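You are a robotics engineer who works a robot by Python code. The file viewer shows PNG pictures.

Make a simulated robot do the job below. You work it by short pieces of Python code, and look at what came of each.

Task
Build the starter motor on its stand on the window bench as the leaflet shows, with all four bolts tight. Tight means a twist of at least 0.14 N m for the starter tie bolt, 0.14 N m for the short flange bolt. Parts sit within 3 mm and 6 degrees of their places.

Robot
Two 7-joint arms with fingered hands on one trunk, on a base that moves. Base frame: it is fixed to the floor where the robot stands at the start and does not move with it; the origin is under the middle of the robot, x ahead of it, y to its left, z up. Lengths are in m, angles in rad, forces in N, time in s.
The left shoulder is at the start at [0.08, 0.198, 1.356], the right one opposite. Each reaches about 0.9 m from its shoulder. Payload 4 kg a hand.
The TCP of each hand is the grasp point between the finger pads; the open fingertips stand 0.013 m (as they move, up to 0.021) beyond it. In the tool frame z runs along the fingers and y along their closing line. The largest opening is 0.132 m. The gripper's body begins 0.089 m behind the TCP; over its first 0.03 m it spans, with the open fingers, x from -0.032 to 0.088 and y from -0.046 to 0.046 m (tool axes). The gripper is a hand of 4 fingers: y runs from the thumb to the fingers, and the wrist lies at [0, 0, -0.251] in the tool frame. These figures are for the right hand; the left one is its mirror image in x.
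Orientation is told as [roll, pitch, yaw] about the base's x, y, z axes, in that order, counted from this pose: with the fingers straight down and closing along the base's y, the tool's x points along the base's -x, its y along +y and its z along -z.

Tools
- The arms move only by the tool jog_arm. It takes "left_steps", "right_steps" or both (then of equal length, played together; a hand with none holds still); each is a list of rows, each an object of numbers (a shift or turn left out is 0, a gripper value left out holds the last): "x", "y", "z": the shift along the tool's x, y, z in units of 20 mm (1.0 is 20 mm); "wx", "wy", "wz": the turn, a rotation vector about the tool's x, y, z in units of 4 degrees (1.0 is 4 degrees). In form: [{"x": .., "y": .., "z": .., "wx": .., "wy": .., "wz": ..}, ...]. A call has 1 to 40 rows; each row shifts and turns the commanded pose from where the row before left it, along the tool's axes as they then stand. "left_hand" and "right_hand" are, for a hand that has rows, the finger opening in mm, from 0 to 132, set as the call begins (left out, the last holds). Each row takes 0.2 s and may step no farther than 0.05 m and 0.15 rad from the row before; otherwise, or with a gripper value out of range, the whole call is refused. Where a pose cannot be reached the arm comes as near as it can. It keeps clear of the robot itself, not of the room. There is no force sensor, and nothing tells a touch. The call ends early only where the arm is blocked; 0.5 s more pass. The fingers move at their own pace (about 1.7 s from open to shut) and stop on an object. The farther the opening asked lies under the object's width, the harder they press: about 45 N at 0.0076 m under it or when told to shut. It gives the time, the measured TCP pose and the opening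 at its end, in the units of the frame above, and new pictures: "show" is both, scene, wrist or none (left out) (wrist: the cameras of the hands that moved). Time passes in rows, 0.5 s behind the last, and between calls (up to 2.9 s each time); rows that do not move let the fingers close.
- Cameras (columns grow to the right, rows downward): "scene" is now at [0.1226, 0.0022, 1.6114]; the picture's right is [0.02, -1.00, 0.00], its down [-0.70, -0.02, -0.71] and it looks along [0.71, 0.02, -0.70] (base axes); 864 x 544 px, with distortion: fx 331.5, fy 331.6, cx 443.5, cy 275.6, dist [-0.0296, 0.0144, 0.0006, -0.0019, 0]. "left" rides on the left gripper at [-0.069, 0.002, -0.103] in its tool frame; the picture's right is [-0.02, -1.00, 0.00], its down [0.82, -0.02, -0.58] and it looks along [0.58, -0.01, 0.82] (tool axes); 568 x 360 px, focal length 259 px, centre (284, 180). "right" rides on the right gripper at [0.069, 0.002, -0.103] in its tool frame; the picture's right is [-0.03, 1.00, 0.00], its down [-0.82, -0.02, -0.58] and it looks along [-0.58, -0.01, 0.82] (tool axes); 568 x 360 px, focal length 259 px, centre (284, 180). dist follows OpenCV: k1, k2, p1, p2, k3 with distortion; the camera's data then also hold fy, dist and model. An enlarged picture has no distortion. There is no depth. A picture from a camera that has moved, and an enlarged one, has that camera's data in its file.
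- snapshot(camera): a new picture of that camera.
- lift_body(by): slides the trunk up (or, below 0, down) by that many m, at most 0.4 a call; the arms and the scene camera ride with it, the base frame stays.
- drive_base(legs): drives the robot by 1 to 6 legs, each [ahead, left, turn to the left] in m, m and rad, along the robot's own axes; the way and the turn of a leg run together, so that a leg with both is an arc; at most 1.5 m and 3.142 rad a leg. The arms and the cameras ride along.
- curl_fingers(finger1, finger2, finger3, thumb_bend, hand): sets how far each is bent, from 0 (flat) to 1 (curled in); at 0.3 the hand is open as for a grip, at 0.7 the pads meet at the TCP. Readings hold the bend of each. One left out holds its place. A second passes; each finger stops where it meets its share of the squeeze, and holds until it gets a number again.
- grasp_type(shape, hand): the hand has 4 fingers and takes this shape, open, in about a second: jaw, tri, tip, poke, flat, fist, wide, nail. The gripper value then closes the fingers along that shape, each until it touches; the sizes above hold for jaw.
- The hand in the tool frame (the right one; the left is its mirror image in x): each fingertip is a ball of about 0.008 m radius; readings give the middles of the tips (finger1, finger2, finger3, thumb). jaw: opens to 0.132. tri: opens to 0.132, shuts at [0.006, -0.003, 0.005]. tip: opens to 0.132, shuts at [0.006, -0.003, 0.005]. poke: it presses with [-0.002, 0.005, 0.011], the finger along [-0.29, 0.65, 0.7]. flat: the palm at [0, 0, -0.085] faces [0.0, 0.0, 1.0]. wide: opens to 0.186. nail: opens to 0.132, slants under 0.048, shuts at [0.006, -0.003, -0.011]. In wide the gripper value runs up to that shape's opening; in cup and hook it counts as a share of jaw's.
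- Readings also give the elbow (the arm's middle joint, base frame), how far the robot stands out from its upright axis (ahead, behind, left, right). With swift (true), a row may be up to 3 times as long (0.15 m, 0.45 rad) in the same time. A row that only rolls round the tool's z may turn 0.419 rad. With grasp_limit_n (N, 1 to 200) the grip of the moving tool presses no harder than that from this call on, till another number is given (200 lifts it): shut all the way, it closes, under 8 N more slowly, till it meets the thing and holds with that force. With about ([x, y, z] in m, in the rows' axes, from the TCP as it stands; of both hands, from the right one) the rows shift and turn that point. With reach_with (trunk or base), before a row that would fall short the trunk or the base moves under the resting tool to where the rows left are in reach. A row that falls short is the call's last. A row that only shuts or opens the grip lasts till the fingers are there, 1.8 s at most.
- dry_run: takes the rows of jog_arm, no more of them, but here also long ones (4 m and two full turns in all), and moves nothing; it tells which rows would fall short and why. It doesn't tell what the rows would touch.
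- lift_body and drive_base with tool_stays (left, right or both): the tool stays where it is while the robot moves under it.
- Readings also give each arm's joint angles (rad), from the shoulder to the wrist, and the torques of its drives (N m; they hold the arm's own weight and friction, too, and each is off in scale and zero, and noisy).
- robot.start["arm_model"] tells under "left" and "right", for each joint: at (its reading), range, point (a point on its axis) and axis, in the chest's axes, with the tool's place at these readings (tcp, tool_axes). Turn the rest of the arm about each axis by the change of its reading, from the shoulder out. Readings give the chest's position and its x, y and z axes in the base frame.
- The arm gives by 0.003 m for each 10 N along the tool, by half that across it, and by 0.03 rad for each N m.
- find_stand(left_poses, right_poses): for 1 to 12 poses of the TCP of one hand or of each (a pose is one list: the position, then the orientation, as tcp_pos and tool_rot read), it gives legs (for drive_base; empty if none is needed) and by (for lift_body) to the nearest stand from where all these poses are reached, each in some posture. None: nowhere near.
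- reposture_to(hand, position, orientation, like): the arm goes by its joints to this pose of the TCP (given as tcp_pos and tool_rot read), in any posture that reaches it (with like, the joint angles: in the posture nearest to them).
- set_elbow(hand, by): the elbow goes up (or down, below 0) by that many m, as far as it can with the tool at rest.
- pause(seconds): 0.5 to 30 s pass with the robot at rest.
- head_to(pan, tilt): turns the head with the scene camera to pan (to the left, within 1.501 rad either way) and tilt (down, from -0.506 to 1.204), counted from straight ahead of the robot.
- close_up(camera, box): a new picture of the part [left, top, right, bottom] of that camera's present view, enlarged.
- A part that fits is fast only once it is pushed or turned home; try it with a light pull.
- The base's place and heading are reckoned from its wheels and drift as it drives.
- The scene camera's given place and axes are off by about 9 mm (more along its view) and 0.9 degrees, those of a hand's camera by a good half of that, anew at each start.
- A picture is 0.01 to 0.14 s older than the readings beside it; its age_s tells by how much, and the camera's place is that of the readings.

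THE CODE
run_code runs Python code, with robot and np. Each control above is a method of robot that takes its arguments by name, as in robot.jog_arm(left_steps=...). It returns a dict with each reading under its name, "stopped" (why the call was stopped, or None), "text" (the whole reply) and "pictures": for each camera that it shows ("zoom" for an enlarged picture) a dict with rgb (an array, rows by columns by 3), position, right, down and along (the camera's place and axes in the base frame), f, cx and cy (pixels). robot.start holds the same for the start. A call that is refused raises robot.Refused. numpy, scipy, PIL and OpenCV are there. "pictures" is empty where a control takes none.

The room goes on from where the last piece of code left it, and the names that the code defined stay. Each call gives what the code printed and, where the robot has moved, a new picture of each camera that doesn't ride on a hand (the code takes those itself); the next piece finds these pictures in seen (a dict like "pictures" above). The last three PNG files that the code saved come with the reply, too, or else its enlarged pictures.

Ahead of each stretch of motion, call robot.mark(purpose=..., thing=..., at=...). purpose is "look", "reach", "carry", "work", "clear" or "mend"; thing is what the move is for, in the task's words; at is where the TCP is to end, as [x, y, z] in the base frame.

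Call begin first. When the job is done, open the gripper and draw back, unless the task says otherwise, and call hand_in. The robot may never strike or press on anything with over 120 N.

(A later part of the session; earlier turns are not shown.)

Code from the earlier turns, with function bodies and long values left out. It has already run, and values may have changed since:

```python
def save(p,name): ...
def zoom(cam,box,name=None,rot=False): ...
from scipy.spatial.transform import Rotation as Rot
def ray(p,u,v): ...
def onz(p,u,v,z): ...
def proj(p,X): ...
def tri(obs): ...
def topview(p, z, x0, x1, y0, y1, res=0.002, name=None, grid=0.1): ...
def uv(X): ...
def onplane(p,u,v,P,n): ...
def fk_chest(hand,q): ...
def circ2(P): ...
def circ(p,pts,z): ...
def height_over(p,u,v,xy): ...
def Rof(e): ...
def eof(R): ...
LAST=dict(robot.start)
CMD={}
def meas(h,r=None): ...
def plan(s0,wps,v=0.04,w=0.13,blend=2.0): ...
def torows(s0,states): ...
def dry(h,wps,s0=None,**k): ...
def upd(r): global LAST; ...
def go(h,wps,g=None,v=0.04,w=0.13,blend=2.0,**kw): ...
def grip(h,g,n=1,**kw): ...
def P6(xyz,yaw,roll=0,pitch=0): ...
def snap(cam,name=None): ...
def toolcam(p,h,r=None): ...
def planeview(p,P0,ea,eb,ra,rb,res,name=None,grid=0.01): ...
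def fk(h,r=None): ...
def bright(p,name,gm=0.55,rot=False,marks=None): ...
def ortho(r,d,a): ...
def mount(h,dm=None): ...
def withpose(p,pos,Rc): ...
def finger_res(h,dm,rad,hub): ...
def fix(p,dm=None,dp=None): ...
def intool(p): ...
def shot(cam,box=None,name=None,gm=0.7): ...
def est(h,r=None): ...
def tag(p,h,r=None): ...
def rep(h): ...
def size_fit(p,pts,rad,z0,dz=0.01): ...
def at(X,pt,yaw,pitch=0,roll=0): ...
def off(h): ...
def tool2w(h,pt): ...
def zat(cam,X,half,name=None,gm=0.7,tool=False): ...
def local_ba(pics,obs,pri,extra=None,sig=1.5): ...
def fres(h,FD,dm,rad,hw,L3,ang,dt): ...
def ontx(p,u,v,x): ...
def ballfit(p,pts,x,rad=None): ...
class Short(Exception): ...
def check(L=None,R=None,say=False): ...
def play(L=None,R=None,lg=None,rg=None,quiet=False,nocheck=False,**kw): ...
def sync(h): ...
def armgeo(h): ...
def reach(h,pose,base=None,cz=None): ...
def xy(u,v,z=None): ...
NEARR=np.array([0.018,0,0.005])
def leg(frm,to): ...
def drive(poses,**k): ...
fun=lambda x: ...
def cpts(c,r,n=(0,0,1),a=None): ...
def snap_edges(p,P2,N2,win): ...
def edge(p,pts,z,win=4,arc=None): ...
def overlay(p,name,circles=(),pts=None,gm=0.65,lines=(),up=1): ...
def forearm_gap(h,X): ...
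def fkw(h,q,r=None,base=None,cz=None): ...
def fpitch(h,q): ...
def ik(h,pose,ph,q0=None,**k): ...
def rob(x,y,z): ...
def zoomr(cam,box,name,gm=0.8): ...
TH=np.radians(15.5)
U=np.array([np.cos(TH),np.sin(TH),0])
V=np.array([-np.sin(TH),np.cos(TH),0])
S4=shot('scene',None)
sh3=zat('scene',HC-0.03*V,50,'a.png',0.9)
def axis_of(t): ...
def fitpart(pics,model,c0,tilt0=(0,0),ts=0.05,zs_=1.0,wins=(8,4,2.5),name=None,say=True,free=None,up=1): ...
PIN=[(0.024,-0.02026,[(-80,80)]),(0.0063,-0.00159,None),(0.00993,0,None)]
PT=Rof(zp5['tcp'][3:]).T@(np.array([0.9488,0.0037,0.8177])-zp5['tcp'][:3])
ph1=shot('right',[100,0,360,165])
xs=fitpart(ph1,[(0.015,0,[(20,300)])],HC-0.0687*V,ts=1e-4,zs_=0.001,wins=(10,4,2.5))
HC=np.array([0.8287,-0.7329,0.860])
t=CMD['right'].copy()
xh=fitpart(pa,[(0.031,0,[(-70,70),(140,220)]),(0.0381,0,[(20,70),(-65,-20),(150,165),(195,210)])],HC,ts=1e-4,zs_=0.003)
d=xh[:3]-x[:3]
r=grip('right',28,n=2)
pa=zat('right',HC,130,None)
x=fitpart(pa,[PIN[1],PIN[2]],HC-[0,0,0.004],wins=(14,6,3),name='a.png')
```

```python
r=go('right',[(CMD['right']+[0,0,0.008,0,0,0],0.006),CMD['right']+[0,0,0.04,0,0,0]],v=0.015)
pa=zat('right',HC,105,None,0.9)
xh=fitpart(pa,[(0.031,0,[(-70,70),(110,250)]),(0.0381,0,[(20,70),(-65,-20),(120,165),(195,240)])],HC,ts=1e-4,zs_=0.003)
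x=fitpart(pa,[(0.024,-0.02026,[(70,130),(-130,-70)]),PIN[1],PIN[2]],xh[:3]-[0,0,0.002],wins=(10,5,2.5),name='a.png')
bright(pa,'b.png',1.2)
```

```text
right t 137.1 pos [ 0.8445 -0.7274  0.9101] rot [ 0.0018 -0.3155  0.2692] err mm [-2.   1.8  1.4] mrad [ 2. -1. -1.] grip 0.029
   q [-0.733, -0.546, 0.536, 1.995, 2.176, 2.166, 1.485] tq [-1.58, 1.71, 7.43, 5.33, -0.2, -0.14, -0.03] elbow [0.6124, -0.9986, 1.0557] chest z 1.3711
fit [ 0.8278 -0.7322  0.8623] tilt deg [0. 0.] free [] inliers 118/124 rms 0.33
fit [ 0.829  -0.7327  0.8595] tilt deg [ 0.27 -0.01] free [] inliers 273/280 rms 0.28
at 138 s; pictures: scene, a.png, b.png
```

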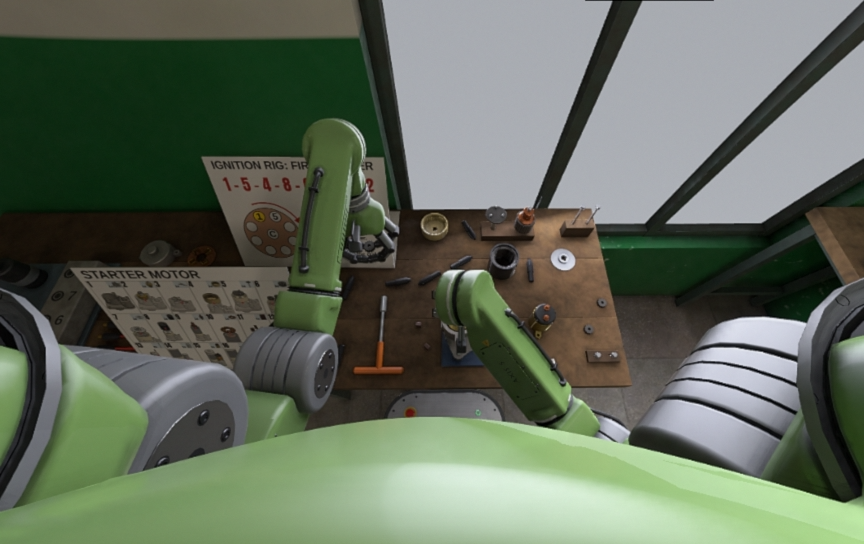

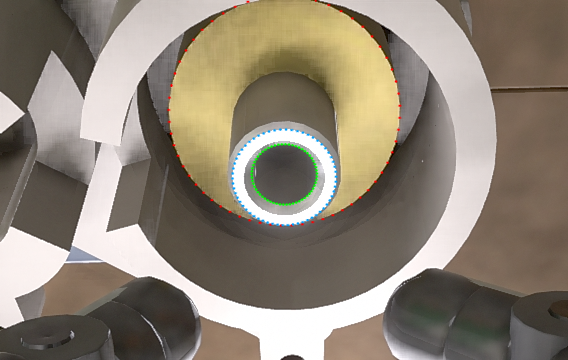

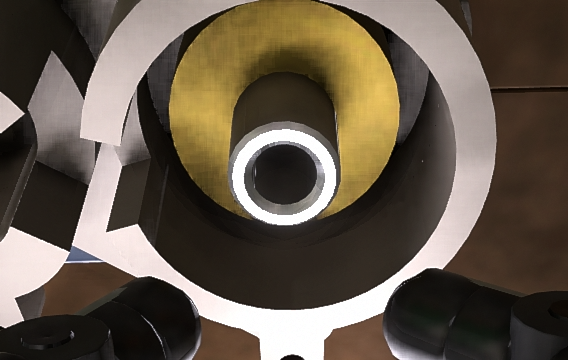

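```python
im=topview(S4,0.765,0.70,0.86,-1.02,-0.86,0.0003,'a.png',grid=0.02)
bright(sh3,'b.png',0.6)
```

```text
at 138 s; pictures: a.png, b.png
```

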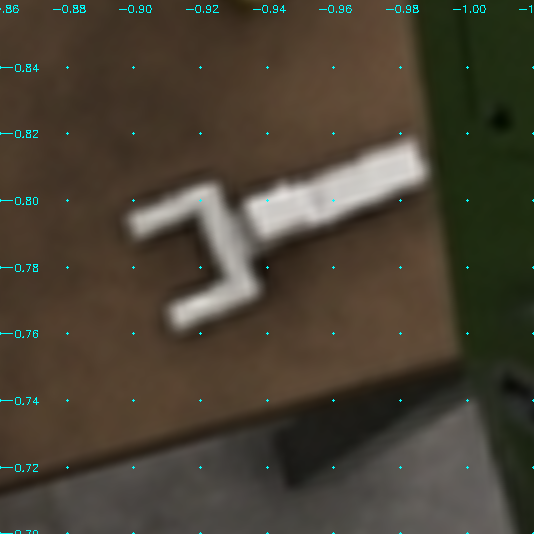

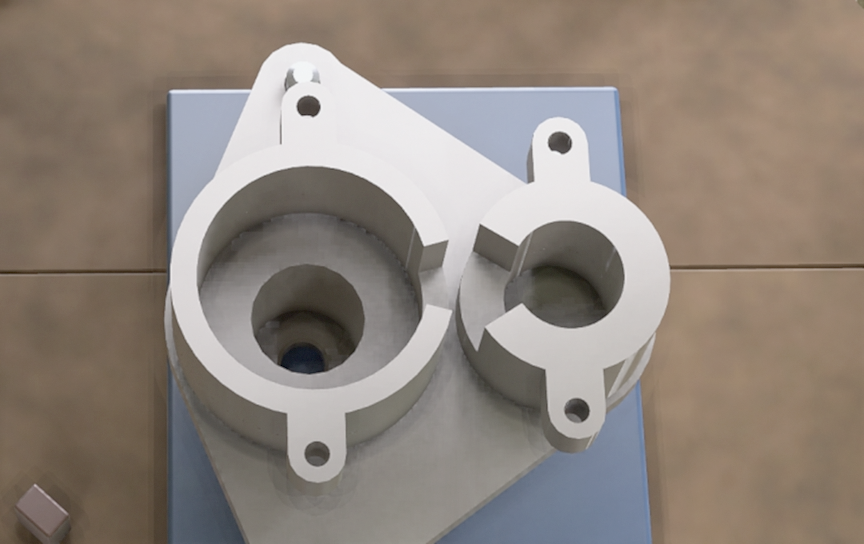

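```python
yf=np.radians(113); pf_=np.radians(-12)
FB=np.array([0.7965,-0.941,0.775])
robot.mark(purpose='reach',thing='fork',at=list(at(FB,NEARR,yf,pf_)[:3]))
r=go('right',[at([0.81,-0.84,0.925],NEARR,np.radians(60),np.radians(-15)),at(FB+[0,0.005,0.12],NEARR,np.radians(100),pf_),at(FB+[0,0,0.055],NEARR,yf,pf_)],g=34,v=0.03,w=0.145,grasp_limit_n=200)
R7=shot('right',None,'r.png',0.9)
fa=zat('right',FB,120,'a.png',1.2)
sh4=zat('scene',HC-0.03*V,45,'b.png',0.9)
```

```text
right hand would fall short: row 10, 11, 12, 13, 14, 15 (row 10: the arm would meet the robot's body; short by 0.019 m and 0.14 rad; no clear posture reaches the last pose from here; it does with the base 0.071 m ahead and 0.071 to the left; it does with the tool turned by [-0.244, -0.105, 0.0] rad about the base axes; with reach_with the robot looks for a place from which the rows are in reach)
right fingertips at the last pose, as now bent (base frame): [[0.775, -0.95, 0.83], [0.762, -0.917, 0.837], [0.803, -0.9, 0.837], [0.816, -0.932, 0.83]]
Traceback (most recent call last):
  File "code77", line 5, in <module>
    r=go('right',[at([0.81,-0.84,0.925],NEARR,np.radians(60),np.radians(-15)),at(FB+[0,0.005,0.12],NEARR,np.radians(100),pf_),at(FB+[0,0,0.055],NEARR,yf,pf_)],g=34,v=0.03,w=0.145,grasp_limit_n=200)
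  File "code16", line 77, in go
    return play(L=st,lg=g,**kw) if h=='left' else play(R=st,rg=g,**kw)
                                                  ~~~~^^^^^^^^^^^^^^^^
  File "code50", line 21, in play
    if not check(sts.get('left'),sts.get('right')): raise Short('not moved')
                                                    ^^^^^^^^^^^^^^^^^^^^^^^^
Short: not moved
at 138 s; pictures: scene
```

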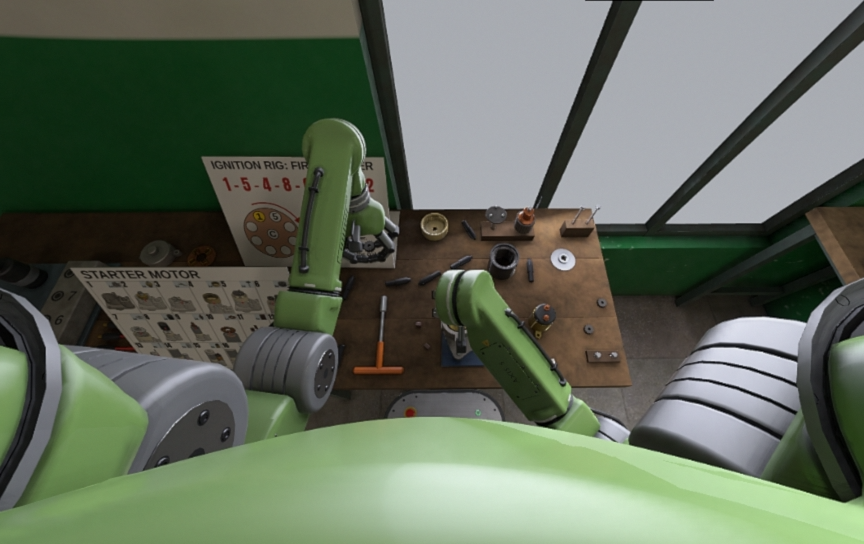

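```python
b=np.array(LAST['robot x, y, heading']); r=drive([np.r_[b[:2]-0.10*U[:2],TH]])
print(uv(est('right')[:3]))
r=go('right',[at(FB+[-0.01,0.09,0.14],NEARR,np.radians(55),np.radians(-15)),at(FB+[0,0.005,0.11],NEARR,np.radians(100),pf_),at(FB+[0,0,0.055],NEARR,yf,pf_)],g=34,v=0.03,w=0.145,grasp_limit_n=200)
R7=shot('right',None,'r.png',0.9)
fa=zat('right',FB,120,'a.png',1.2)
sh4=zat('scene',HC-0.03*V,45,'b.png',0.9)
```

```text
[[-0.09999998059349968, -7.630170295535523e-05, 0.0015260340591209953]] -> [0.4135, -0.8104, 0.271] [ 0.1819 -0.8914] None
[ 0.5169 -0.9278  0.9099]
right t 145.1 pos [ 0.7933 -0.9233  0.8383] rot [ 0.0101 -0.2121  1.9725] err mm [ 3.3  2.5 -0.3] mrad [10. -3.  0.] grip 0.0345
   q [0.239, -0.625, 0.792, 1.564, 2.51, 2.285, -1.164] tq [0.12, 1.88, 8.87, 5.18, 0.16, 0.09, -0.03] elbow [0.5099, -0.9792, 1.0684] chest z 1.3668
at 147 s; pictures: scene, r.png, a.png, b.png
```

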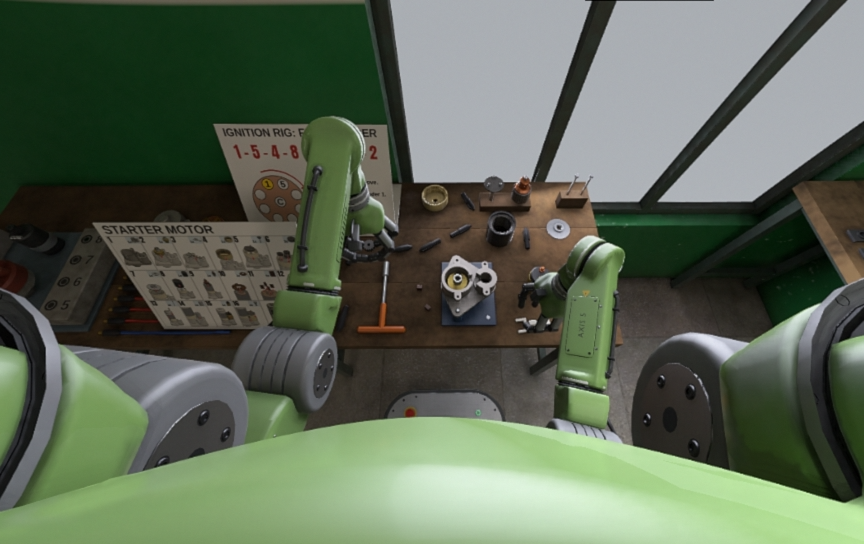

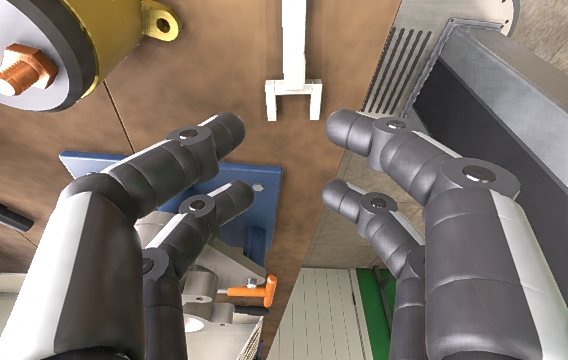

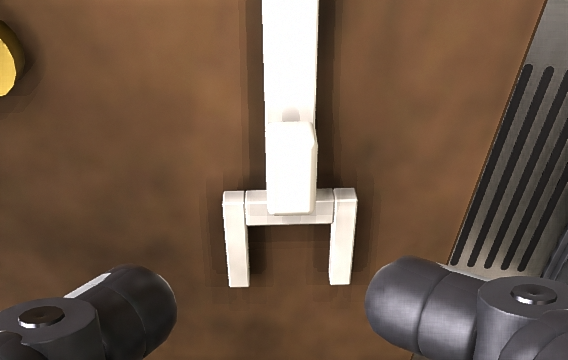

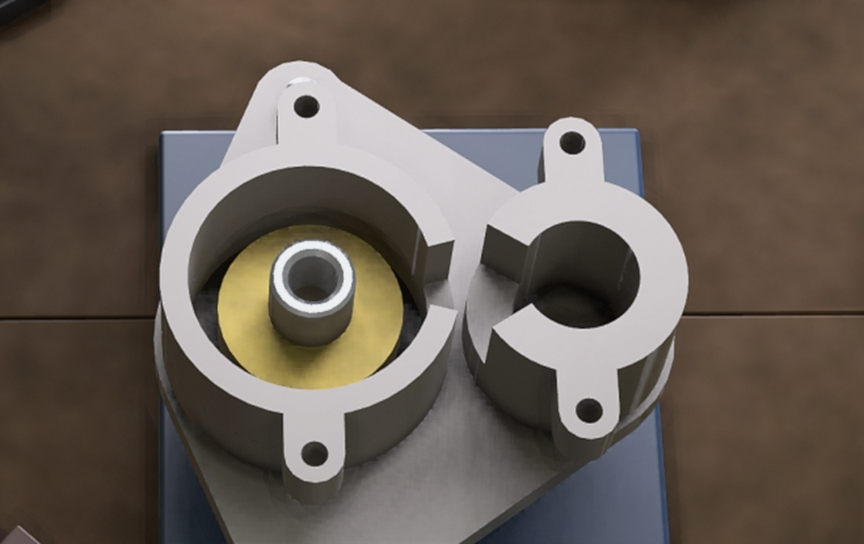

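```python
fb=zat('scene',FB,26,'a.png',1.3)
fc=shot('right',[230,45,360,127],'b.png',2.0)
zt=0.860
xs_=fitpart(sh4,[(0.031,0,[(-80,60),(120,280)])],HC-[0.0015,0,0],ts=1e-4,zs_=1e-5,wins=(12,4,2.5)); H0=xs_[:3]
for nm,(u_,v_) in dict(a=(427,246),b=(455,240),c=(429,306),d=(458,311),e=(488,224),f=(530,247),g=(494,328),h=(531,304)).items(): print(nm,np.round((uv(onz(sh4,u_,v_,zt))-uv(H0))*1000,1))
print('slot depth',height_over(sh4,424,283,onz(sh4,427,246,zt)), height_over(sh4,478,264,onz(sh4,488,224,zt)))
x=fitpart(sh4,[(0.024,-0.02026,[(70,290)]),PIN[1],PIN[2]],H0-[0,0,0.003],wins=(10,5,2.5),zs_=0.001,ts=0.005); print((uv(x[:3])-uv(H0))*1000)
```

```text
fit [ 0.8274 -0.7313  0.86  ] tilt deg [-0. -0.] free [] inliers 101/101 rms 0.26
a [  8.2 -30.   -0. ]
b [  9.8 -37.2  -0. ]
c [ -8.5 -30.   -0. ]
d [ -9.8 -37.2  -0. ]
e [ 14.3 -45.8  -0. ]
f [  7.8 -56.2  -0. ]
g [-14.5 -46.1  -0. ]
h [ -8.  -55.7  -0. ]
slot depth [ 0.8433 -0.7589  0.8368] [ 0.8534 -0.7712  0.8346]
fit [ 0.8285 -0.7318  0.8576] tilt deg [-0.15  0.04] free [] inliers 295/310 rms 0.39
[ 0.919  -0.822  -2.3736]
at 149 s; pictures: a.png, b.png
```

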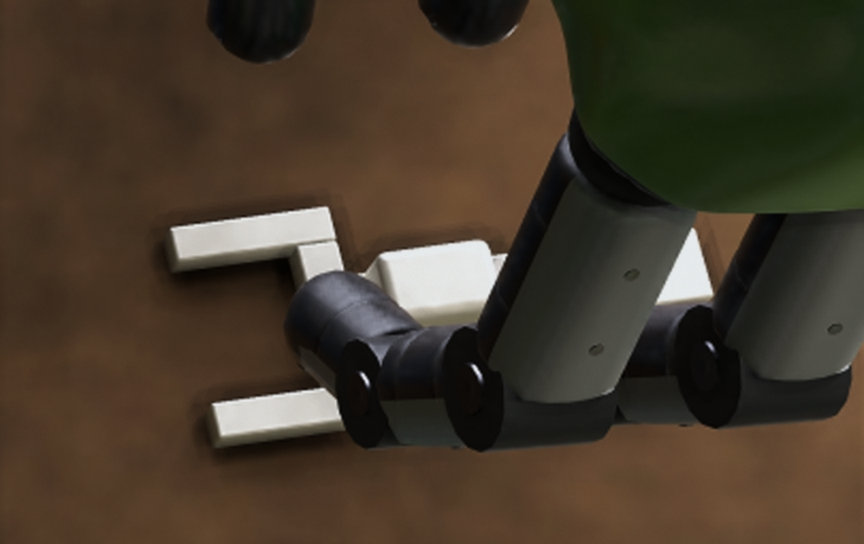

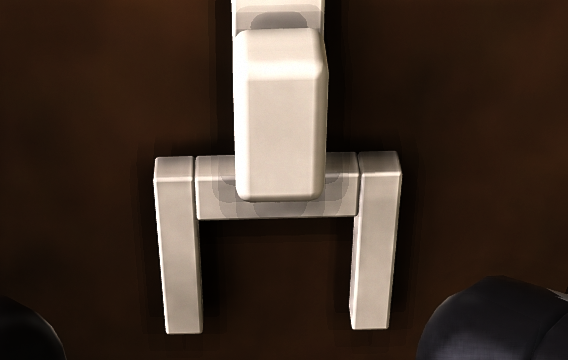

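```python
# hand-camera corners: prong tips (left = far side in u), block top
zp_=0.766
pr={'pLo':(164,333),'pLi':(203,332),'pRi':(352,328),'pRo':(388,328),'bLo':(155,176),'bRo':(401,170),'cL':(198,219),'cR':(357,215)}
Wp={k:onz(fc,u_,v_,zp_) for k,(u_,v_) in pr.items()}
tipm=(Wp['pLo']+Wp['pRo'])/2; basem=(Wp['bLo']+Wp['bRo'])/2
tl=onz(fa,263,2,zp_); tr=onz(fa,319,2,zp_); tailm=(tl+tr)/2
ax=(tipm-tailm); ax[2]=0; ax/=np.linalg.norm(ax); lat=np.cross([0,0,1],ax); print('axis deg',np.degrees(np.arctan2(ax[1],ax[0])),'tail width',np.linalg.norm(tl-tr))
fl=lambda X: np.round(np.array([(X-tipm)@ax,(X-tipm)@lat,X[2]-0.76])*1000,1)
for k,v_ in Wp.items(): print(k,fl(v_))
print('scene prong tip',fl(onz(fb,170,228,zp_)),fl(onz(fb,218,447,zp_)),'base',fl(onz(fb,329,208,zp_)),'tail end',fl(onz(fb,695,229,zp_)),fl(onz(fb,713,298,zp_)))
for z in (0.774,0.778,0.782):
    print(z,'block hand',[fl(onz(fc,u_,v_,z)).tolist() for u_,v_ in [(238,201),(325,199),(235,72),(328,70)]],'scene',[fl(onz(fb,u_,v_,z)).tolist() for u_,v_ in [(378,253),(487,239)]])
print('plate thick',height_over(fc,157,157,Wp['bLo'])-Wp['bLo'],'block height',height_over(fc,280,29,onz(fc,281,71,0.778)))
```

```text
axis deg 112.85267516216467 tail width 0.011923897680218955
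pLo [ -0.  -18.1   6. ]
pLi [ -0.  -11.8   6. ]
pRi [-0.1 12.3  6. ]
pRo [ 0.  18.1  6. ]
bLo [-26.9 -17.6   6. ]
bRo [-26.9  17.9   6. ]
cL [-20.  -11.7   6. ]
cR [-20.   11.9   6. ]
scene prong tip [ -0.6 -16.9   6. ] [-0.3 20.5  6. ] base [-27.6 -16.8   6. ] tail end [-87.2  -5.4   6. ] [-87.1   6.5   6. ]
0.774 block hand [[-27.0, -5.7, 14.0], [-27.0, 6.4, 14.0], [-44.8, -5.8, 14.0], [-44.7, 6.1, 14.0]] scene [[-31.5, -6.1, 14.0], [-49.8, -6.1, 14.0]]
0.778 block hand [[-29.2, -5.7, 18.0], [-29.2, 6.1, 18.0], [-46.4, -5.8, 18.0], [-46.4, 5.8, 18.0]] scene [[-30.3, -5.1, 18.0], [-48.5, -5.1, 18.0]]
0.782 block hand [[-31.4, -5.7, 22.0], [-31.3, 5.7, 22.0], [-48.1, -5.8, 22.0], [-48.1, 5.4, 22.0]] scene [[-29.1, -4.1, 22.0], [-47.2, -4.1, 22.0]]
plate thick [-0.0001 -0.     -0.0058] block height [ 0.797  -0.9475  0.7651]
at 149 s; pictures: none, as the robot has not moved
```

```python
FB=np.r_[(tipm-0.039*ax)[:2],0.7735]; yf=np.arctan2(ax[1],ax[0]); o=off('right')*[1,1,1,0,0,1]; print(FB)
robot.mark(purpose='reach',thing='fork',at=list(at(FB,NEARR,yf,pf_)[:3]))
tgt=at(FB,NEARR,yf,pf_,0.008)-o; tgt[3]=0
r=go('right',[(tgt+[0,0,0.015,0,0,0],0.016),(tgt,0.007)]); print(tool2w('right',NEARR))
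fd=zat('right',NEARR,110,None,tool=True)
def forklines(tip,ax_,z):
    la=np.cross([0,0,1],ax_); P=lambda a,b,c: np.r_[tip[:2],z]+ax_*a/1000+la*b/1000+[0,0,c/1000]
    return [[P(a,b,6) for a,b in [(0,18),(-27,18),(-27,6),(-87,6),(-87,-6),(-27,-6),(-27,-18),(0,-18),(0,-12),(-20,-12),(-20,12),(0,12),(0,18)]],[P(a,b,18.5) for a,b in [(-29.5,6),(-47.5,6),(-47.5,-6),(-29.5,-6),(-29.5,6)]]]
overlay(fd,'a.png',lines=forklines(tipm,ax,0.76),gm=1.3)
```

```text
[ 0.7944 -0.9405  0.7735]
right t 151.2 pos [ 0.7872 -0.9263  0.7818] rot [ 0.0096 -0.2118  1.9698] err mm [ 2.5  1.4 -0.7] mrad [10. -2.  0.] grip 0.0345
   q [0.251, -0.56, 0.639, 1.504, 2.644, 2.054, -1.061] tq [-0.78, 2.0, 8.41, 5.63, 0.32, 0.11, 0.05] elbow [0.5033, -0.9772, 1.0575] chest z 1.3668
[ 0.7936 -0.9416  0.7731]
at 152 s; pictures: scene, a.png
```

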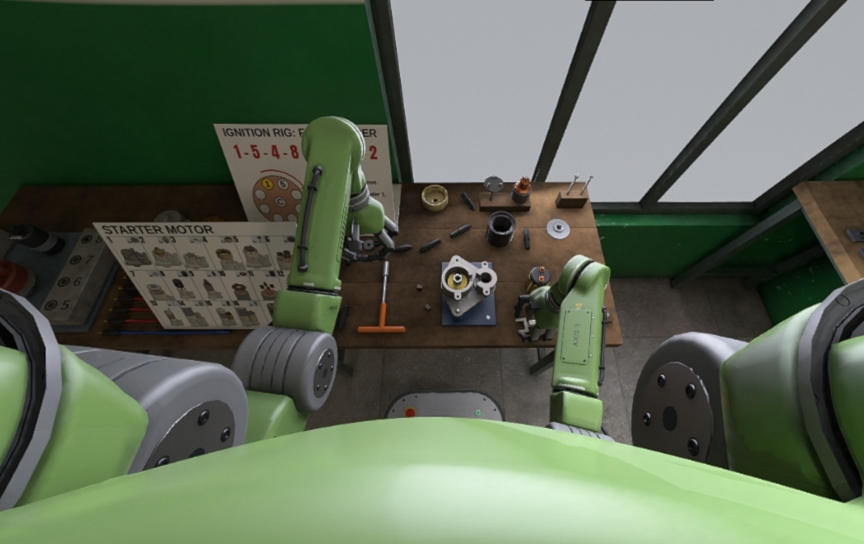

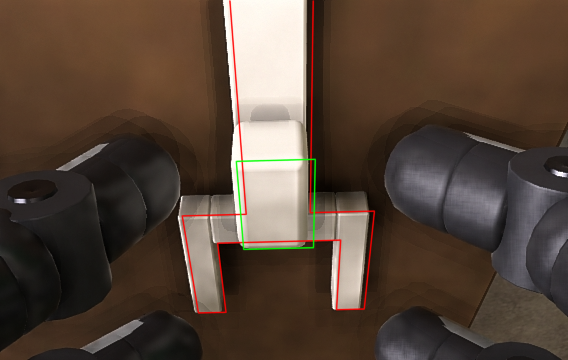

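```python
r=grip('right',0,n=2,grasp_limit_n=10); print(r['right_fingertips'])
fe=zat('right',NEARR,110,'a.png',gm=1.5,tool=True)
robot.mark(purpose='carry',thing='fork',at=list(at(HC-0.0325*V+[0,0,0.009],NEARR,TH+np.pi/2,pf_)[:3]))
t=CMD['right'].copy()
r=go('right',[(t+[0,0,0.01,0,0,0],0.005),t+[0,0,0.04,0,0,0]],v=0.015); print(r['right_fingertips'])
ff=zat('right',NEARR,110,'b.png',gm=1.5,tool=True)
```

```text
right t 155.4 pos [ 0.7877 -0.9263  0.7822] rot [ 0.0077 -0.2114  1.97  ] err mm [ 3.   1.4 -0.2] mrad [ 8. -2.  1.] grip 0.0072
   q [0.251, -0.56, 0.639, 1.506, 2.644, 2.054, -1.061] tq [-0.58, 1.85, 8.14, 5.29, 0.24, 0.15, 0.03] elbow [0.5033, -0.9772, 1.0575] chest z 1.3668
[[0.0178, 0.0139, 0.0048], [-0.019, 0.0079, 0.0049], [-0.0185, -0.0081, 0.0055], [0.0186, -0.0136, 0.0055]]
right t 157.6 pos [ 0.7867 -0.9259  0.8219] rot [ 0.008  -0.2101  1.9702] err mm [ 2.   1.9 -0.5] mrad [ 8. -1.  1.] grip 0.0069
   q [0.248, -0.623, 0.74, 1.571, 2.553, 2.211, -1.131] tq [-1.47, 2.38, 8.69, 5.22, 0.17, 0.26, 0.1] elbow [0.4996, -0.9788, 1.0644] chest z 1.3668
[[0.0178, 0.0121, 0.004], [-0.0176, 0.0052, 0.0042], [-0.0187, -0.0047, 0.0045], [0.0182, -0.0114, 0.0036]]
at 158 s; pictures: scene, a.png, b.png
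```

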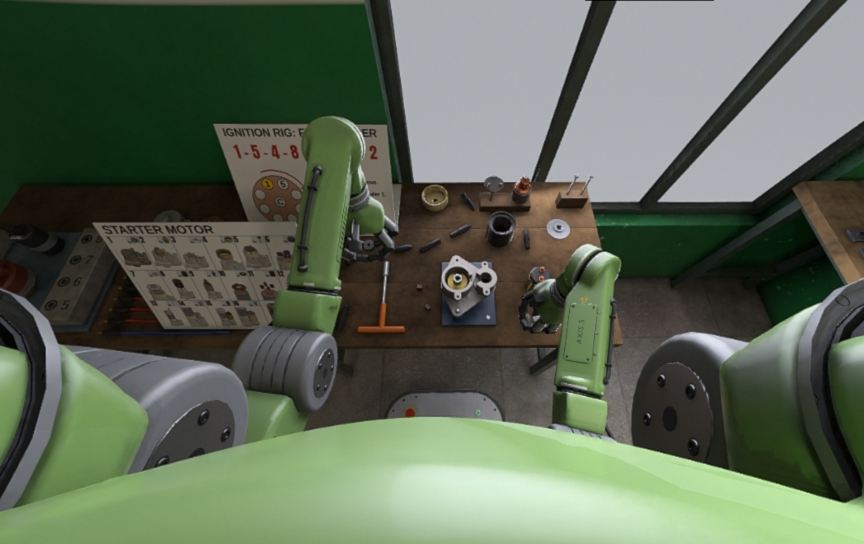

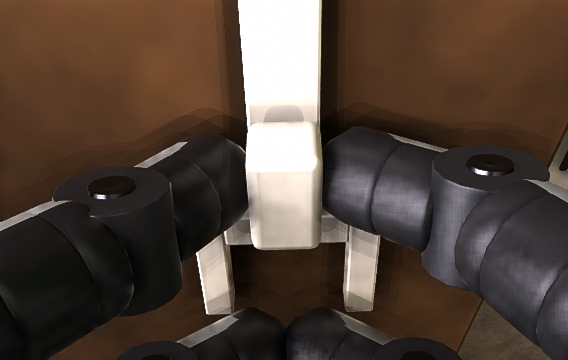

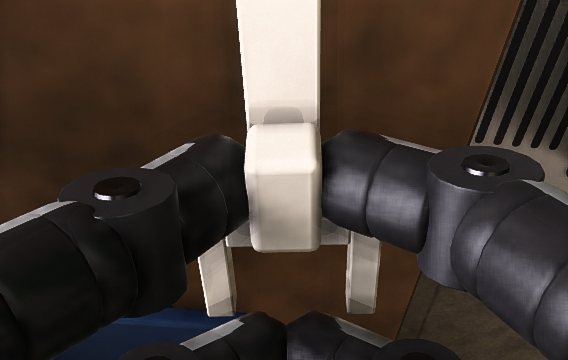

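```python
HC=np.array([0.8295,-0.7317,0.860]); yh=np.radians(105.6); o=off('right')*[1,1,1,0,0,0]
T1=at(HC-0.0325*V+[0,0,0.028],NEARR,yh,pf_)-o
r=go('right',[at([0.795,-0.91,0.885],NEARR,yf,pf_),T1+[0,0,0.012,0,0,0]-np.r_[0.03*V,0,0,0],(T1,0.015)],v=0.03)
R8=shot('right',None,'r.png',1.3)
fg=shot('right',[170,0,400,200],'a.png',1.3)
sh5=zat('scene',HC-0.03*V,45,'b.png',0.9)
```

```text
right t 163.1 pos [ 0.8351 -0.748   0.8953] rot [ 0.0076 -0.211   1.841 ] err mm [ 3.4  0.9 -1.8] mrad [ 8. -2. -2.] grip 0.0069
   q [-0.264, -0.283, 0.726, 1.501, 2.436, 2.416, -0.585] tq [-0.45, 6.16, 9.87, 5.43, 0.3, 0.1, 0.01] elbow [0.5938, -0.9492, 1.0605] chest z 1.3611
at 164 s; pictures: scene, r.png, a.png, b.png
```

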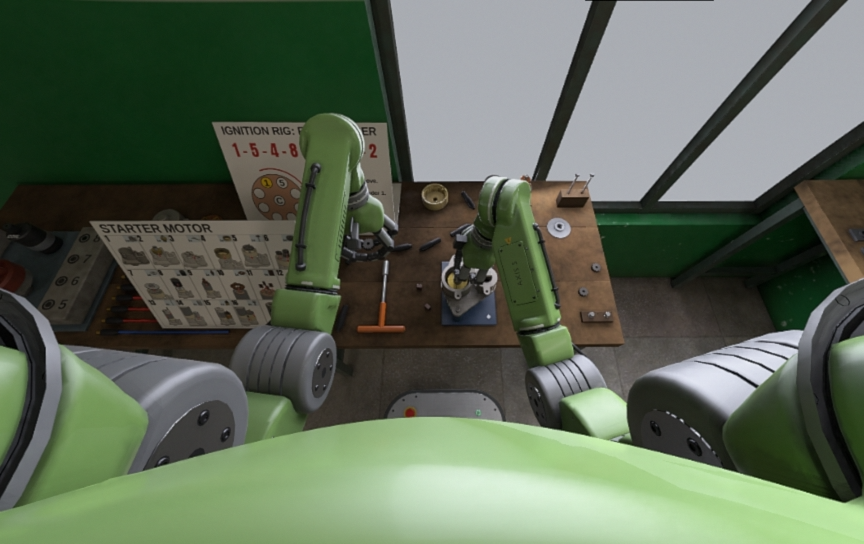

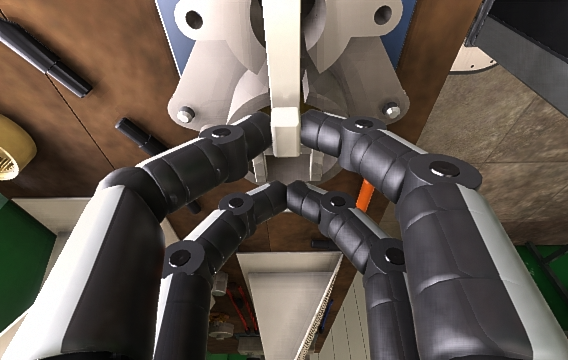

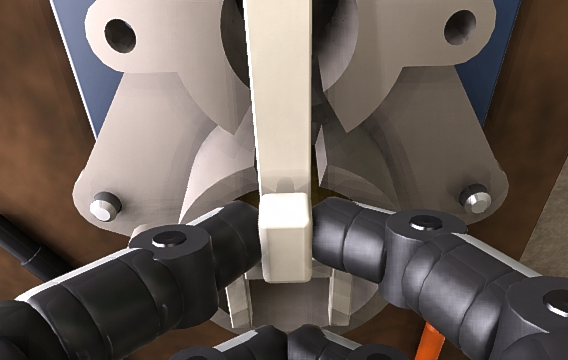

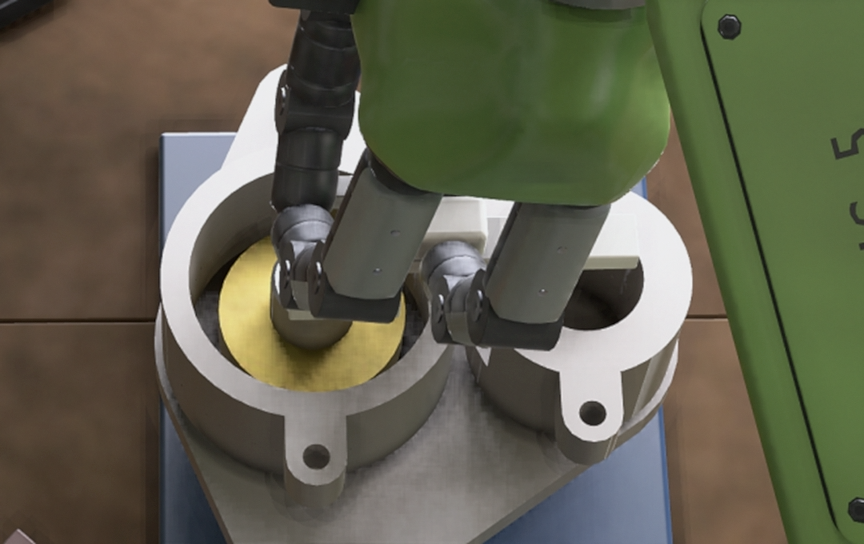

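```python
def hole(p,uv_,z,r_=0.003,win=6):
    return fitpart(p,[(r_,0,None)],onz(p,*uv_,z),ts=1e-5,zs_=1e-6,free=[(0,0)],wins=(win,3,2),say=False)
for z in (0.858,0.860,0.862):
    e1=onz(fg,120,36,z);e2=onz(fg,460,27,z); print(z,np.linalg.norm(e1-e2),(e1+e2)/2,np.degrees(np.arctan2(*(e1-e2)[1::-1])))
e1=hole(fg,(120,36),0.86);e2=hole(fg,(460,27),0.86); print(e1,e2)
SCm=(e1[:3]+e2[:3])/2; ua=(e1-e2)[:3]; ua/=np.linalg.norm(ua); va=np.cross([0,0,1],ua); HCm=SCm+0.0686*va; print('HC',HCm)
hl=lambda X: np.round(np.array([(X-HCm)@va,(X-HCm)@ua,X[2]-0.86])*1000,1)
zb=tool2w('right',NEARR)[2]-0.0131; print('fork bottom',zb)
for nm,(u_,v_,h_) in dict(pLo=(231,329,6),pLi=(250,329,6),pRi=(332,327,6),pRo=(350,326,6),tL=(245,2,6),tR=(309,2,6),tL2=(258,170,6),tR2=(310,170,6),blL=(263,282,18.5),blR=(310,281,18.5)).items(): print(nm,hl(onz(fg,u_,v_,zb+h_/1000)))
xs_=fitpart(sh5,[(0.031,0,[(-80,10),(200,280)])],H0,ts=1e-4,zs_=1e-5,wins=(8,4,2.5))
print('scene: tail end',(uv(onz(sh5,638,268,zb))-uv(xs_[:3]))*1000,(uv(onz(sh5,640,257,zb+0.006))-uv(xs_[:3]))*1000,'prong',(uv(onz(sh5,287,320,zb))-uv(xs_[:3]))*1000)
```

```text
0.858 0.07671632542189166 [ 0.8467 -0.7976  0.858 ] 15.309790298954493
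0.86 0.07543486635081045 [ 0.8469 -0.7982  0.86  ] 15.309790298954502
0.862 0.07415340727972915 [ 0.8471 -0.7987  0.862 ] 15.309790298954532
[ 0.8833 -0.7882  0.86   -0.      0.      0.0033] [ 0.8106 -0.808   0.86   -0.     -0.      0.0034]
HC [ 0.8289 -0.7319  0.86  ]
fork bottom 0.8735652602666389
pLo [ 7.7 19.3 19.6]
pLi [ 7.9 13.4 19.6]
pRi [  7.7 -12.4  19.6]
pRo [  7.4 -18.   19.6]
tL [-78.8   8.1  19.6]
tR [-78.5  -3.2  19.6]
tL2 [-46.3   7.7  19.6]
tR2 [-46.1  -4.2  19.6]
blL [-23.2   7.5  32.1]
blR [-23.2  -4.1  32.1]
fit [ 0.8274 -0.7312  0.86  ] tilt deg [-0.  0.] free [] inliers 56/56 rms 0.18
scene: tail end [ -3.5934 -80.3529  13.5653] [ -3.3039 -80.0648  19.5653] prong [-17.4351   6.8385  13.5653]
at 164 s; pictures: none, as the robot has not moved
```

```python
def turn(pose,C,th):
    p=np.array(pose,float); Rz=Rot.from_euler('z',th).as_matrix(); C=np.r_[C[:2],0]; p[:3]=C+Rz@(p[:3]-C); p[5]+=th; return p
t=turn(CMD['right'],HCm,np.radians(-1.25)); t[:3]+=-0.0003*V
r=go('right',[(t+[0,0,-0.006,0,0,0],0.005),(t+[0,0,-0.0165,0,0,0],0.005)]); print(tool2w('right',NEARR))
fg=shot('right',[170,0,400,200],'a.png',1.3)
sh5=zat('scene',HC-0.03*V,45,'b.png',0.9)
```

```text
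right t 167.8 pos [ 0.8335 -0.7481  0.88  ] rot [ 0.0008 -0.2109  1.8246] err mm [ 2.1  1.2 -0.6] mrad [ 1. -1.  3.] grip 0.0073
   q [-0.269, -0.278, 0.672, 1.515, 2.485, 2.337, -0.518] tq [-0.48, 5.1, 9.84, 5.18, -0.05, 0.06, 0.0] elbow [0.5871, -0.9545, 1.0614] chest z 1.3611
[ 0.8376 -0.7641  0.8714]
at 169 s; pictures: scene, a.png, b.png
```

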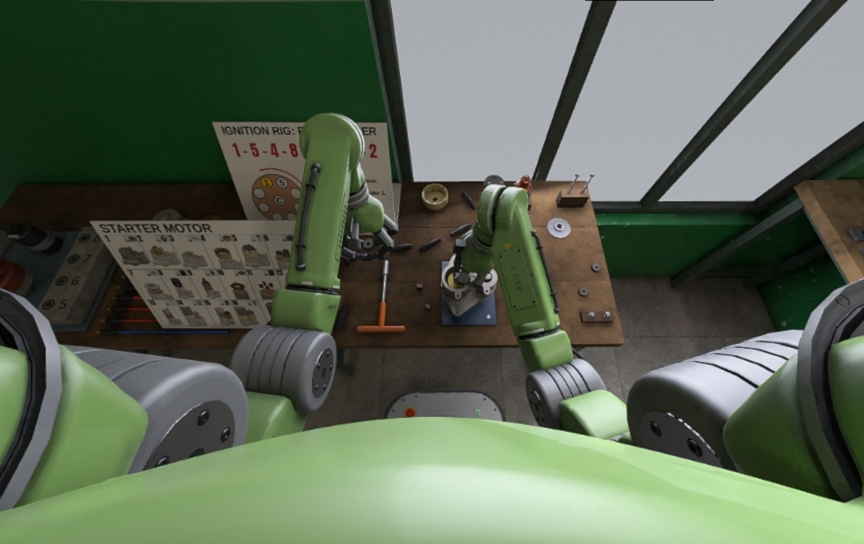

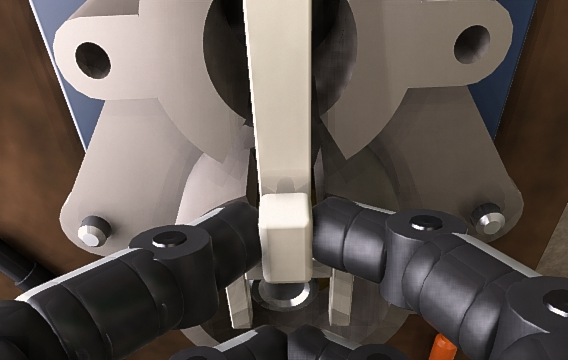

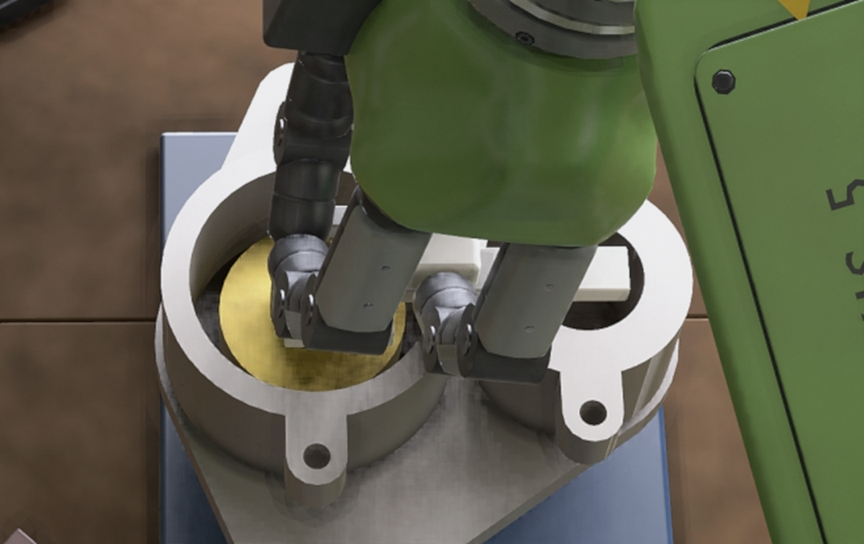

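```python
fh=shot('right',[240,140,340,203],'a.png',0.9)
e1=hole(fg,(93,60),0.862);e2=hole(fg,(473,45),0.862); print(np.linalg.norm(e1[:3]-e2[:3]))
SCm=(e1[:3]+e2[:3])/2; ua=(e1-e2)[:3]; ua/=np.linalg.norm(ua); va=np.cross([0,0,1],ua); HCm=SCm+0.0686*va; print('HC',HCm)
zb=tool2w('right',NEARR)[2]-0.0131
for nm,(u_,v_,h_) in dict(pLo=(231,329,6),pLi=(250,329,6),pRi=(332,327,6),pRo=(350,326,6),tL=(245,2,6),tR=(309,2,6),tL2=(258,170,6),tR2=(310,170,6),blL=(263,282,18.5),blR=(310,281,18.5)).items(): print(nm,hl(onz(fg,u_,v_,zb+h_/1000)))
x=fitpart(fh,[(0.0063,-0.00159,[(100,260)]),(0.00993,0,[(100,260)])],HCm+[0.001,0,-0.0025],ts=1e-5,zs_=0.0003,wins=(12,5,2.5),name='b.png'); print(hl(x[:3]))
```

```text
0.07391804101497224
HC [ 0.8288 -0.7328  0.862 ]
pLo [ 8.7 18.6  4.3]
pLi [ 8.9 12.6  4.3]
pRi [  9.  -13.1   4.3]
pRo [  8.8 -18.7   4.3]
tL [-77.7   5.9   4.3]
tR [-77.3  -5.5   4.3]
tL2 [-45.2   6.    4.3]
tR2 [-44.8  -5.9   4.3]
blL [-22.1   6.1  16.8]
blR [-22.   -5.5  16.8]
fit [ 0.8297 -0.7327  0.8595] tilt deg [ 0. -0.] free [] inliers 56/79 rms 0.51
[-0.2  0.9 -0.5]
at 171 s; pictures: a.png, b.png
```

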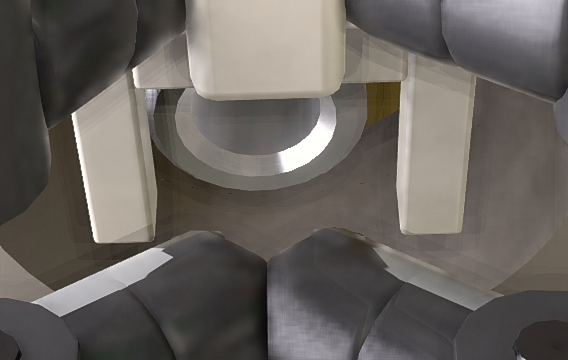

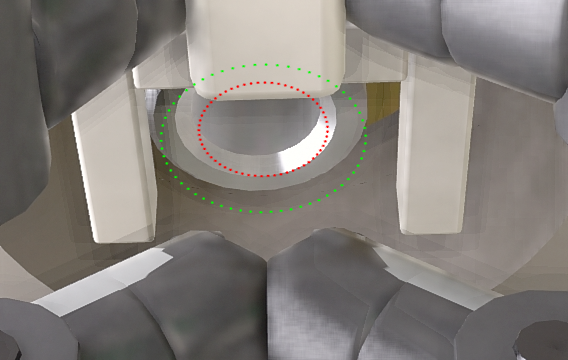

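```python
c,r_,e=circ(fh,[(152,115),(170,155),(210,181),(260,189),(310,180),(350,152),(365,112)],0.8595); print(hl(np.r_[c,0.8595]),r_,e)
x=fitpart(fh,[(0.0078,0,[(95,265)]),(0.00993,0,[(110,260)])],np.r_[c,0.8595],ts=1e-5,zs_=0.001,wins=(4,2.5),name='b.png'); print(hl(x[:3]))
for nm,(u_,v_) in dict(barL=(140,87),barR=(400,82),pL=(155,240),pR=(402,233)).items(): print(nm,hl(onz(fh,u_,v_,zb+0.006)))
print('scene: tail end',(uv(onz(sh5,629,300,zb-0.002))-uv(xs_[:3]))*1000,(uv(onz(sh5,630,288,zb+0.004))-uv(xs_[:3]))*1000,'prong',(uv(onz(sh5,284,347,zb-0.002))-uv(xs_[:3]))*1000)
```

```text
[-3.7  1.2 -0.5] 0.010169401341464445 4.0746488144728075e-05
fit [ 0.831  -0.7353  0.8592] tilt deg [-0.  0.] free [] inliers 90/100 rms 0.38
[-3.   1.5 -0.8]
barL [-12.   11.5   4.3]
barR [-11.7 -11.7   4.3]
pL [ 8.4 11.9  4.3]
pR [  8.3 -12.6   4.3]
scene: tail end [ -4.8663 -80.2675  -3.7235] [ -4.1853 -79.7762   2.2765] prong [-17.5692   7.1105  -3.7235]
at 171 s; pictures: b.png
```

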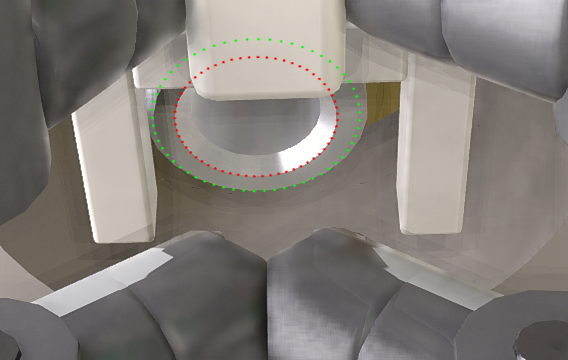

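```python
t=turn(CMD['right'],HCm-0.07*V,np.radians(-0.8)); t[:3]+=-0.0007*V+0.0003*U
r=go('right',[(t,0.002),(t+[0,0,-0.004,0,0,0],0.003)],blend=1); print(tool2w('right',NEARR))
fh=shot('right',[240,140,340,203],'a.png',0.9)
sh5=zat('scene',HC-0.03*V,45,'b.png',0.9)
```

```text
right t 173.8 pos [ 0.834  -0.7478  0.8803] rot [ 0.0028 -0.2042  1.8067] err mm [1.4 1.8 3.7] mrad [ 3.  5. -1.] grip 0.0077
   q [-0.271, -0.269, 0.668, 1.51, 2.48, 2.335, -0.499] tq [-1.27, 3.59, 6.13, 2.37, -0.12, -0.3, -0.06] elbow [0.5907, -0.953, 1.0585] chest z 1.3617
[ 0.8378 -0.764   0.8718]
at 175 s; pictures: scene, a.png, b.png
```

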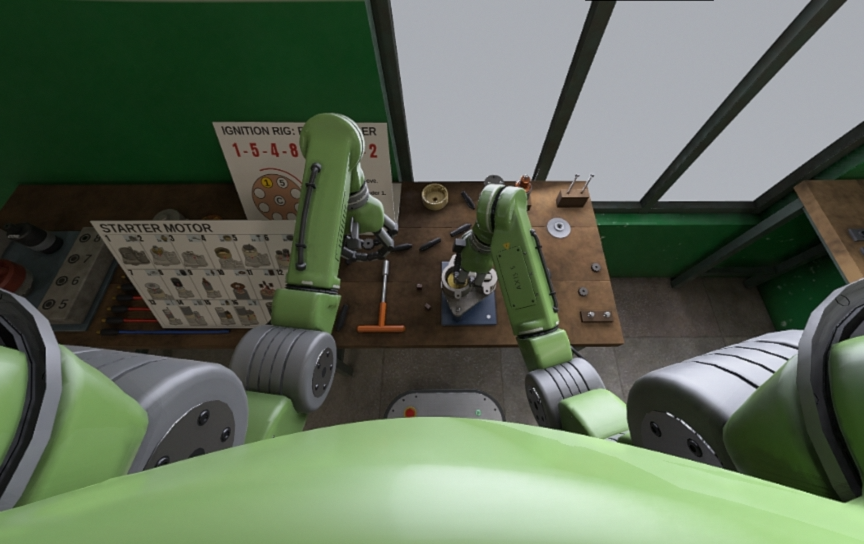

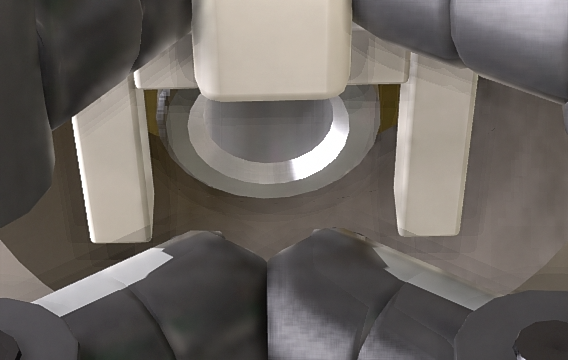

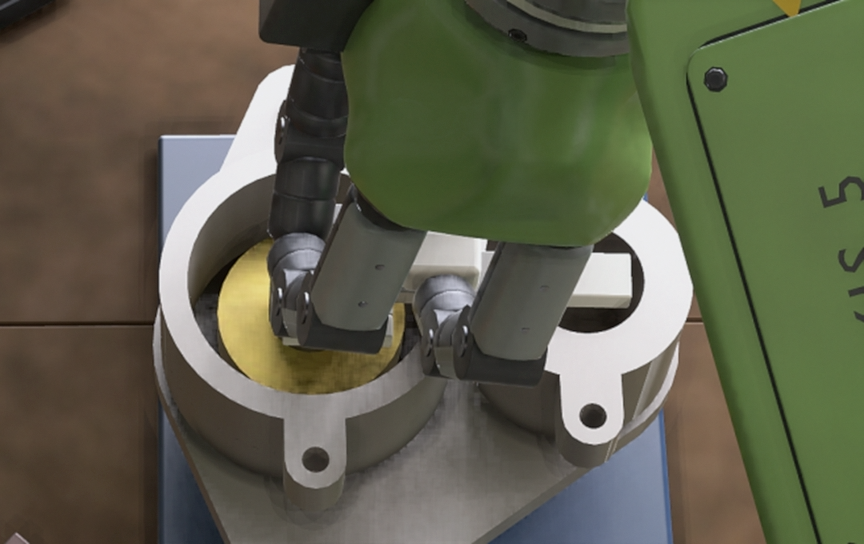

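```python
robot.mark(purpose='clear',thing='fork',at=list(CMD['right'][:3]+[0,0,0.05]))
r=go('right',[CMD['right']+[0,0,0.0035,0,0,0]],v=0.004,blend=1,quiet=True)
r=grip('right',22,n=2,quiet=True); print(r['right_fingertips'])
r=go('right',[CMD['right']+[0,0,0.03,0,0,0]],v=0.015)
fi=zat('right',HC-0.03*V-[0,0,0.015],150,'a.png',1.1)
sh6=zat('scene',HC-0.03*V,45,'b.png',0.9)
```

```text
[[0.018, 0.0245, 0.0056], [-0.0184, 0.0187, 0.0053], [-0.0173, -0.0194, 0.005], [0.0183, -0.0196, 0.0048]]
right t 179.3 pos [ 0.8353 -0.7475  0.9086] rot [ 0.0047 -0.2075  1.808 ] err mm [ 2.7  2.2 -1.6] mrad [5. 2. 1.] grip 0.0224
   q [-0.267, -0.293, 0.761, 1.511, 2.395, 2.466, -0.581] tq [-0.98, 6.99, 10.84, 4.61, 0.1, 0.24, -0.03] elbow [0.5933, -0.9469, 1.0646] chest z 1.3607
at 180 s; pictures: scene, a.png, b.png
```

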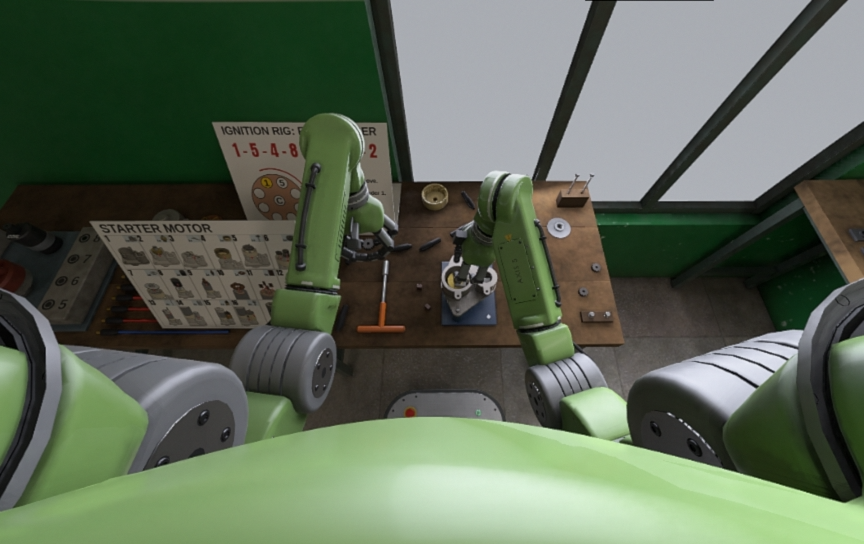

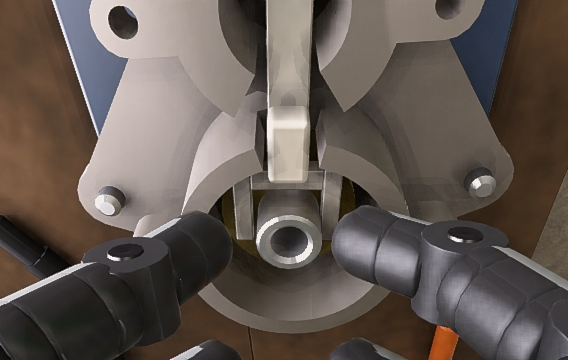

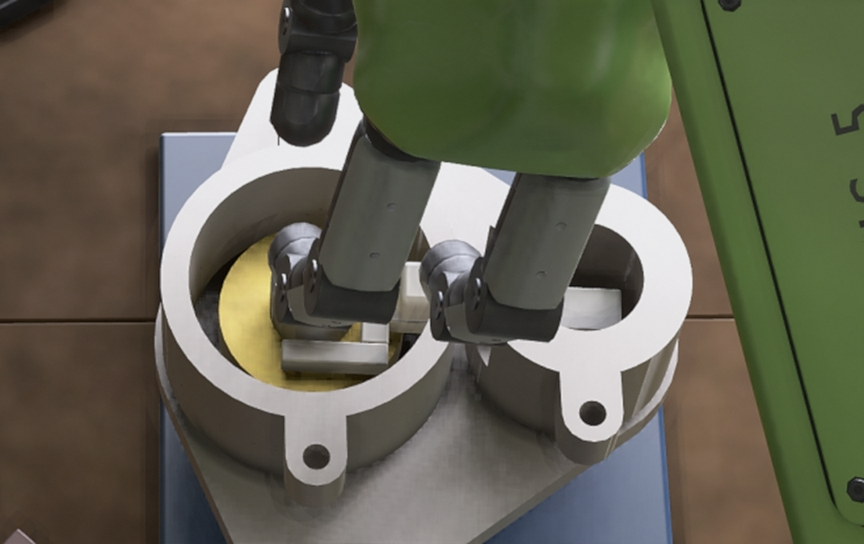

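```python
RGp=onz(S4,433.5,224.5,0.79)+[0.002,0,0]; print(uv(RGp))
robot.mark(purpose='reach',thing='ring gear',at=list(RGp))
b=np.array(LAST['robot x, y, heading']); r=drive([np.r_[b[:2]+0.135*U[:2],TH]])
print(uv(est('right')[:3]))
sh7=zat('scene',HC-0.03*V,45,'b.png',0.9)
r=go('right',[P6(RGp+[-0.02,-0.01,0.11],TH+0.5),P6(RGp+[0,0,0.065],TH)],g=92,v=0.03,w=0.145,grasp_limit_n=200)
R9=shot('right',None,'r.png',0.9)
ra=zat('right',RGp,100,'a.png',0.9)
```

```text
[ 0.9053 -0.8657  0.79  ]
[[0.1349999974727582, -3.1992701000759835e-05, -0.0004739659408787844]] -> [0.5405, -0.7765, 0.274] [ 0.3133 -0.8927] None
[ 0.7381 -0.9423  0.9086]
right t 186.6 pos [ 1.1034 -0.5919  0.856 ] rot [-0.      0.0023  0.2729] err mm [-0.4  0.4  1. ] mrad [-0.  2.  2.] grip 0.09
   q [-0.412, 0.693, 0.08, 0.833, 2.501, 1.96, 1.342] tq [-1.52, 16.17, 11.43, 5.09, 0.01, -0.01, 0.04] elbow [0.8619, -0.7866, 1.135] chest z 1.3581
at 187 s; pictures: scene, b.png, r.png, a.png
```

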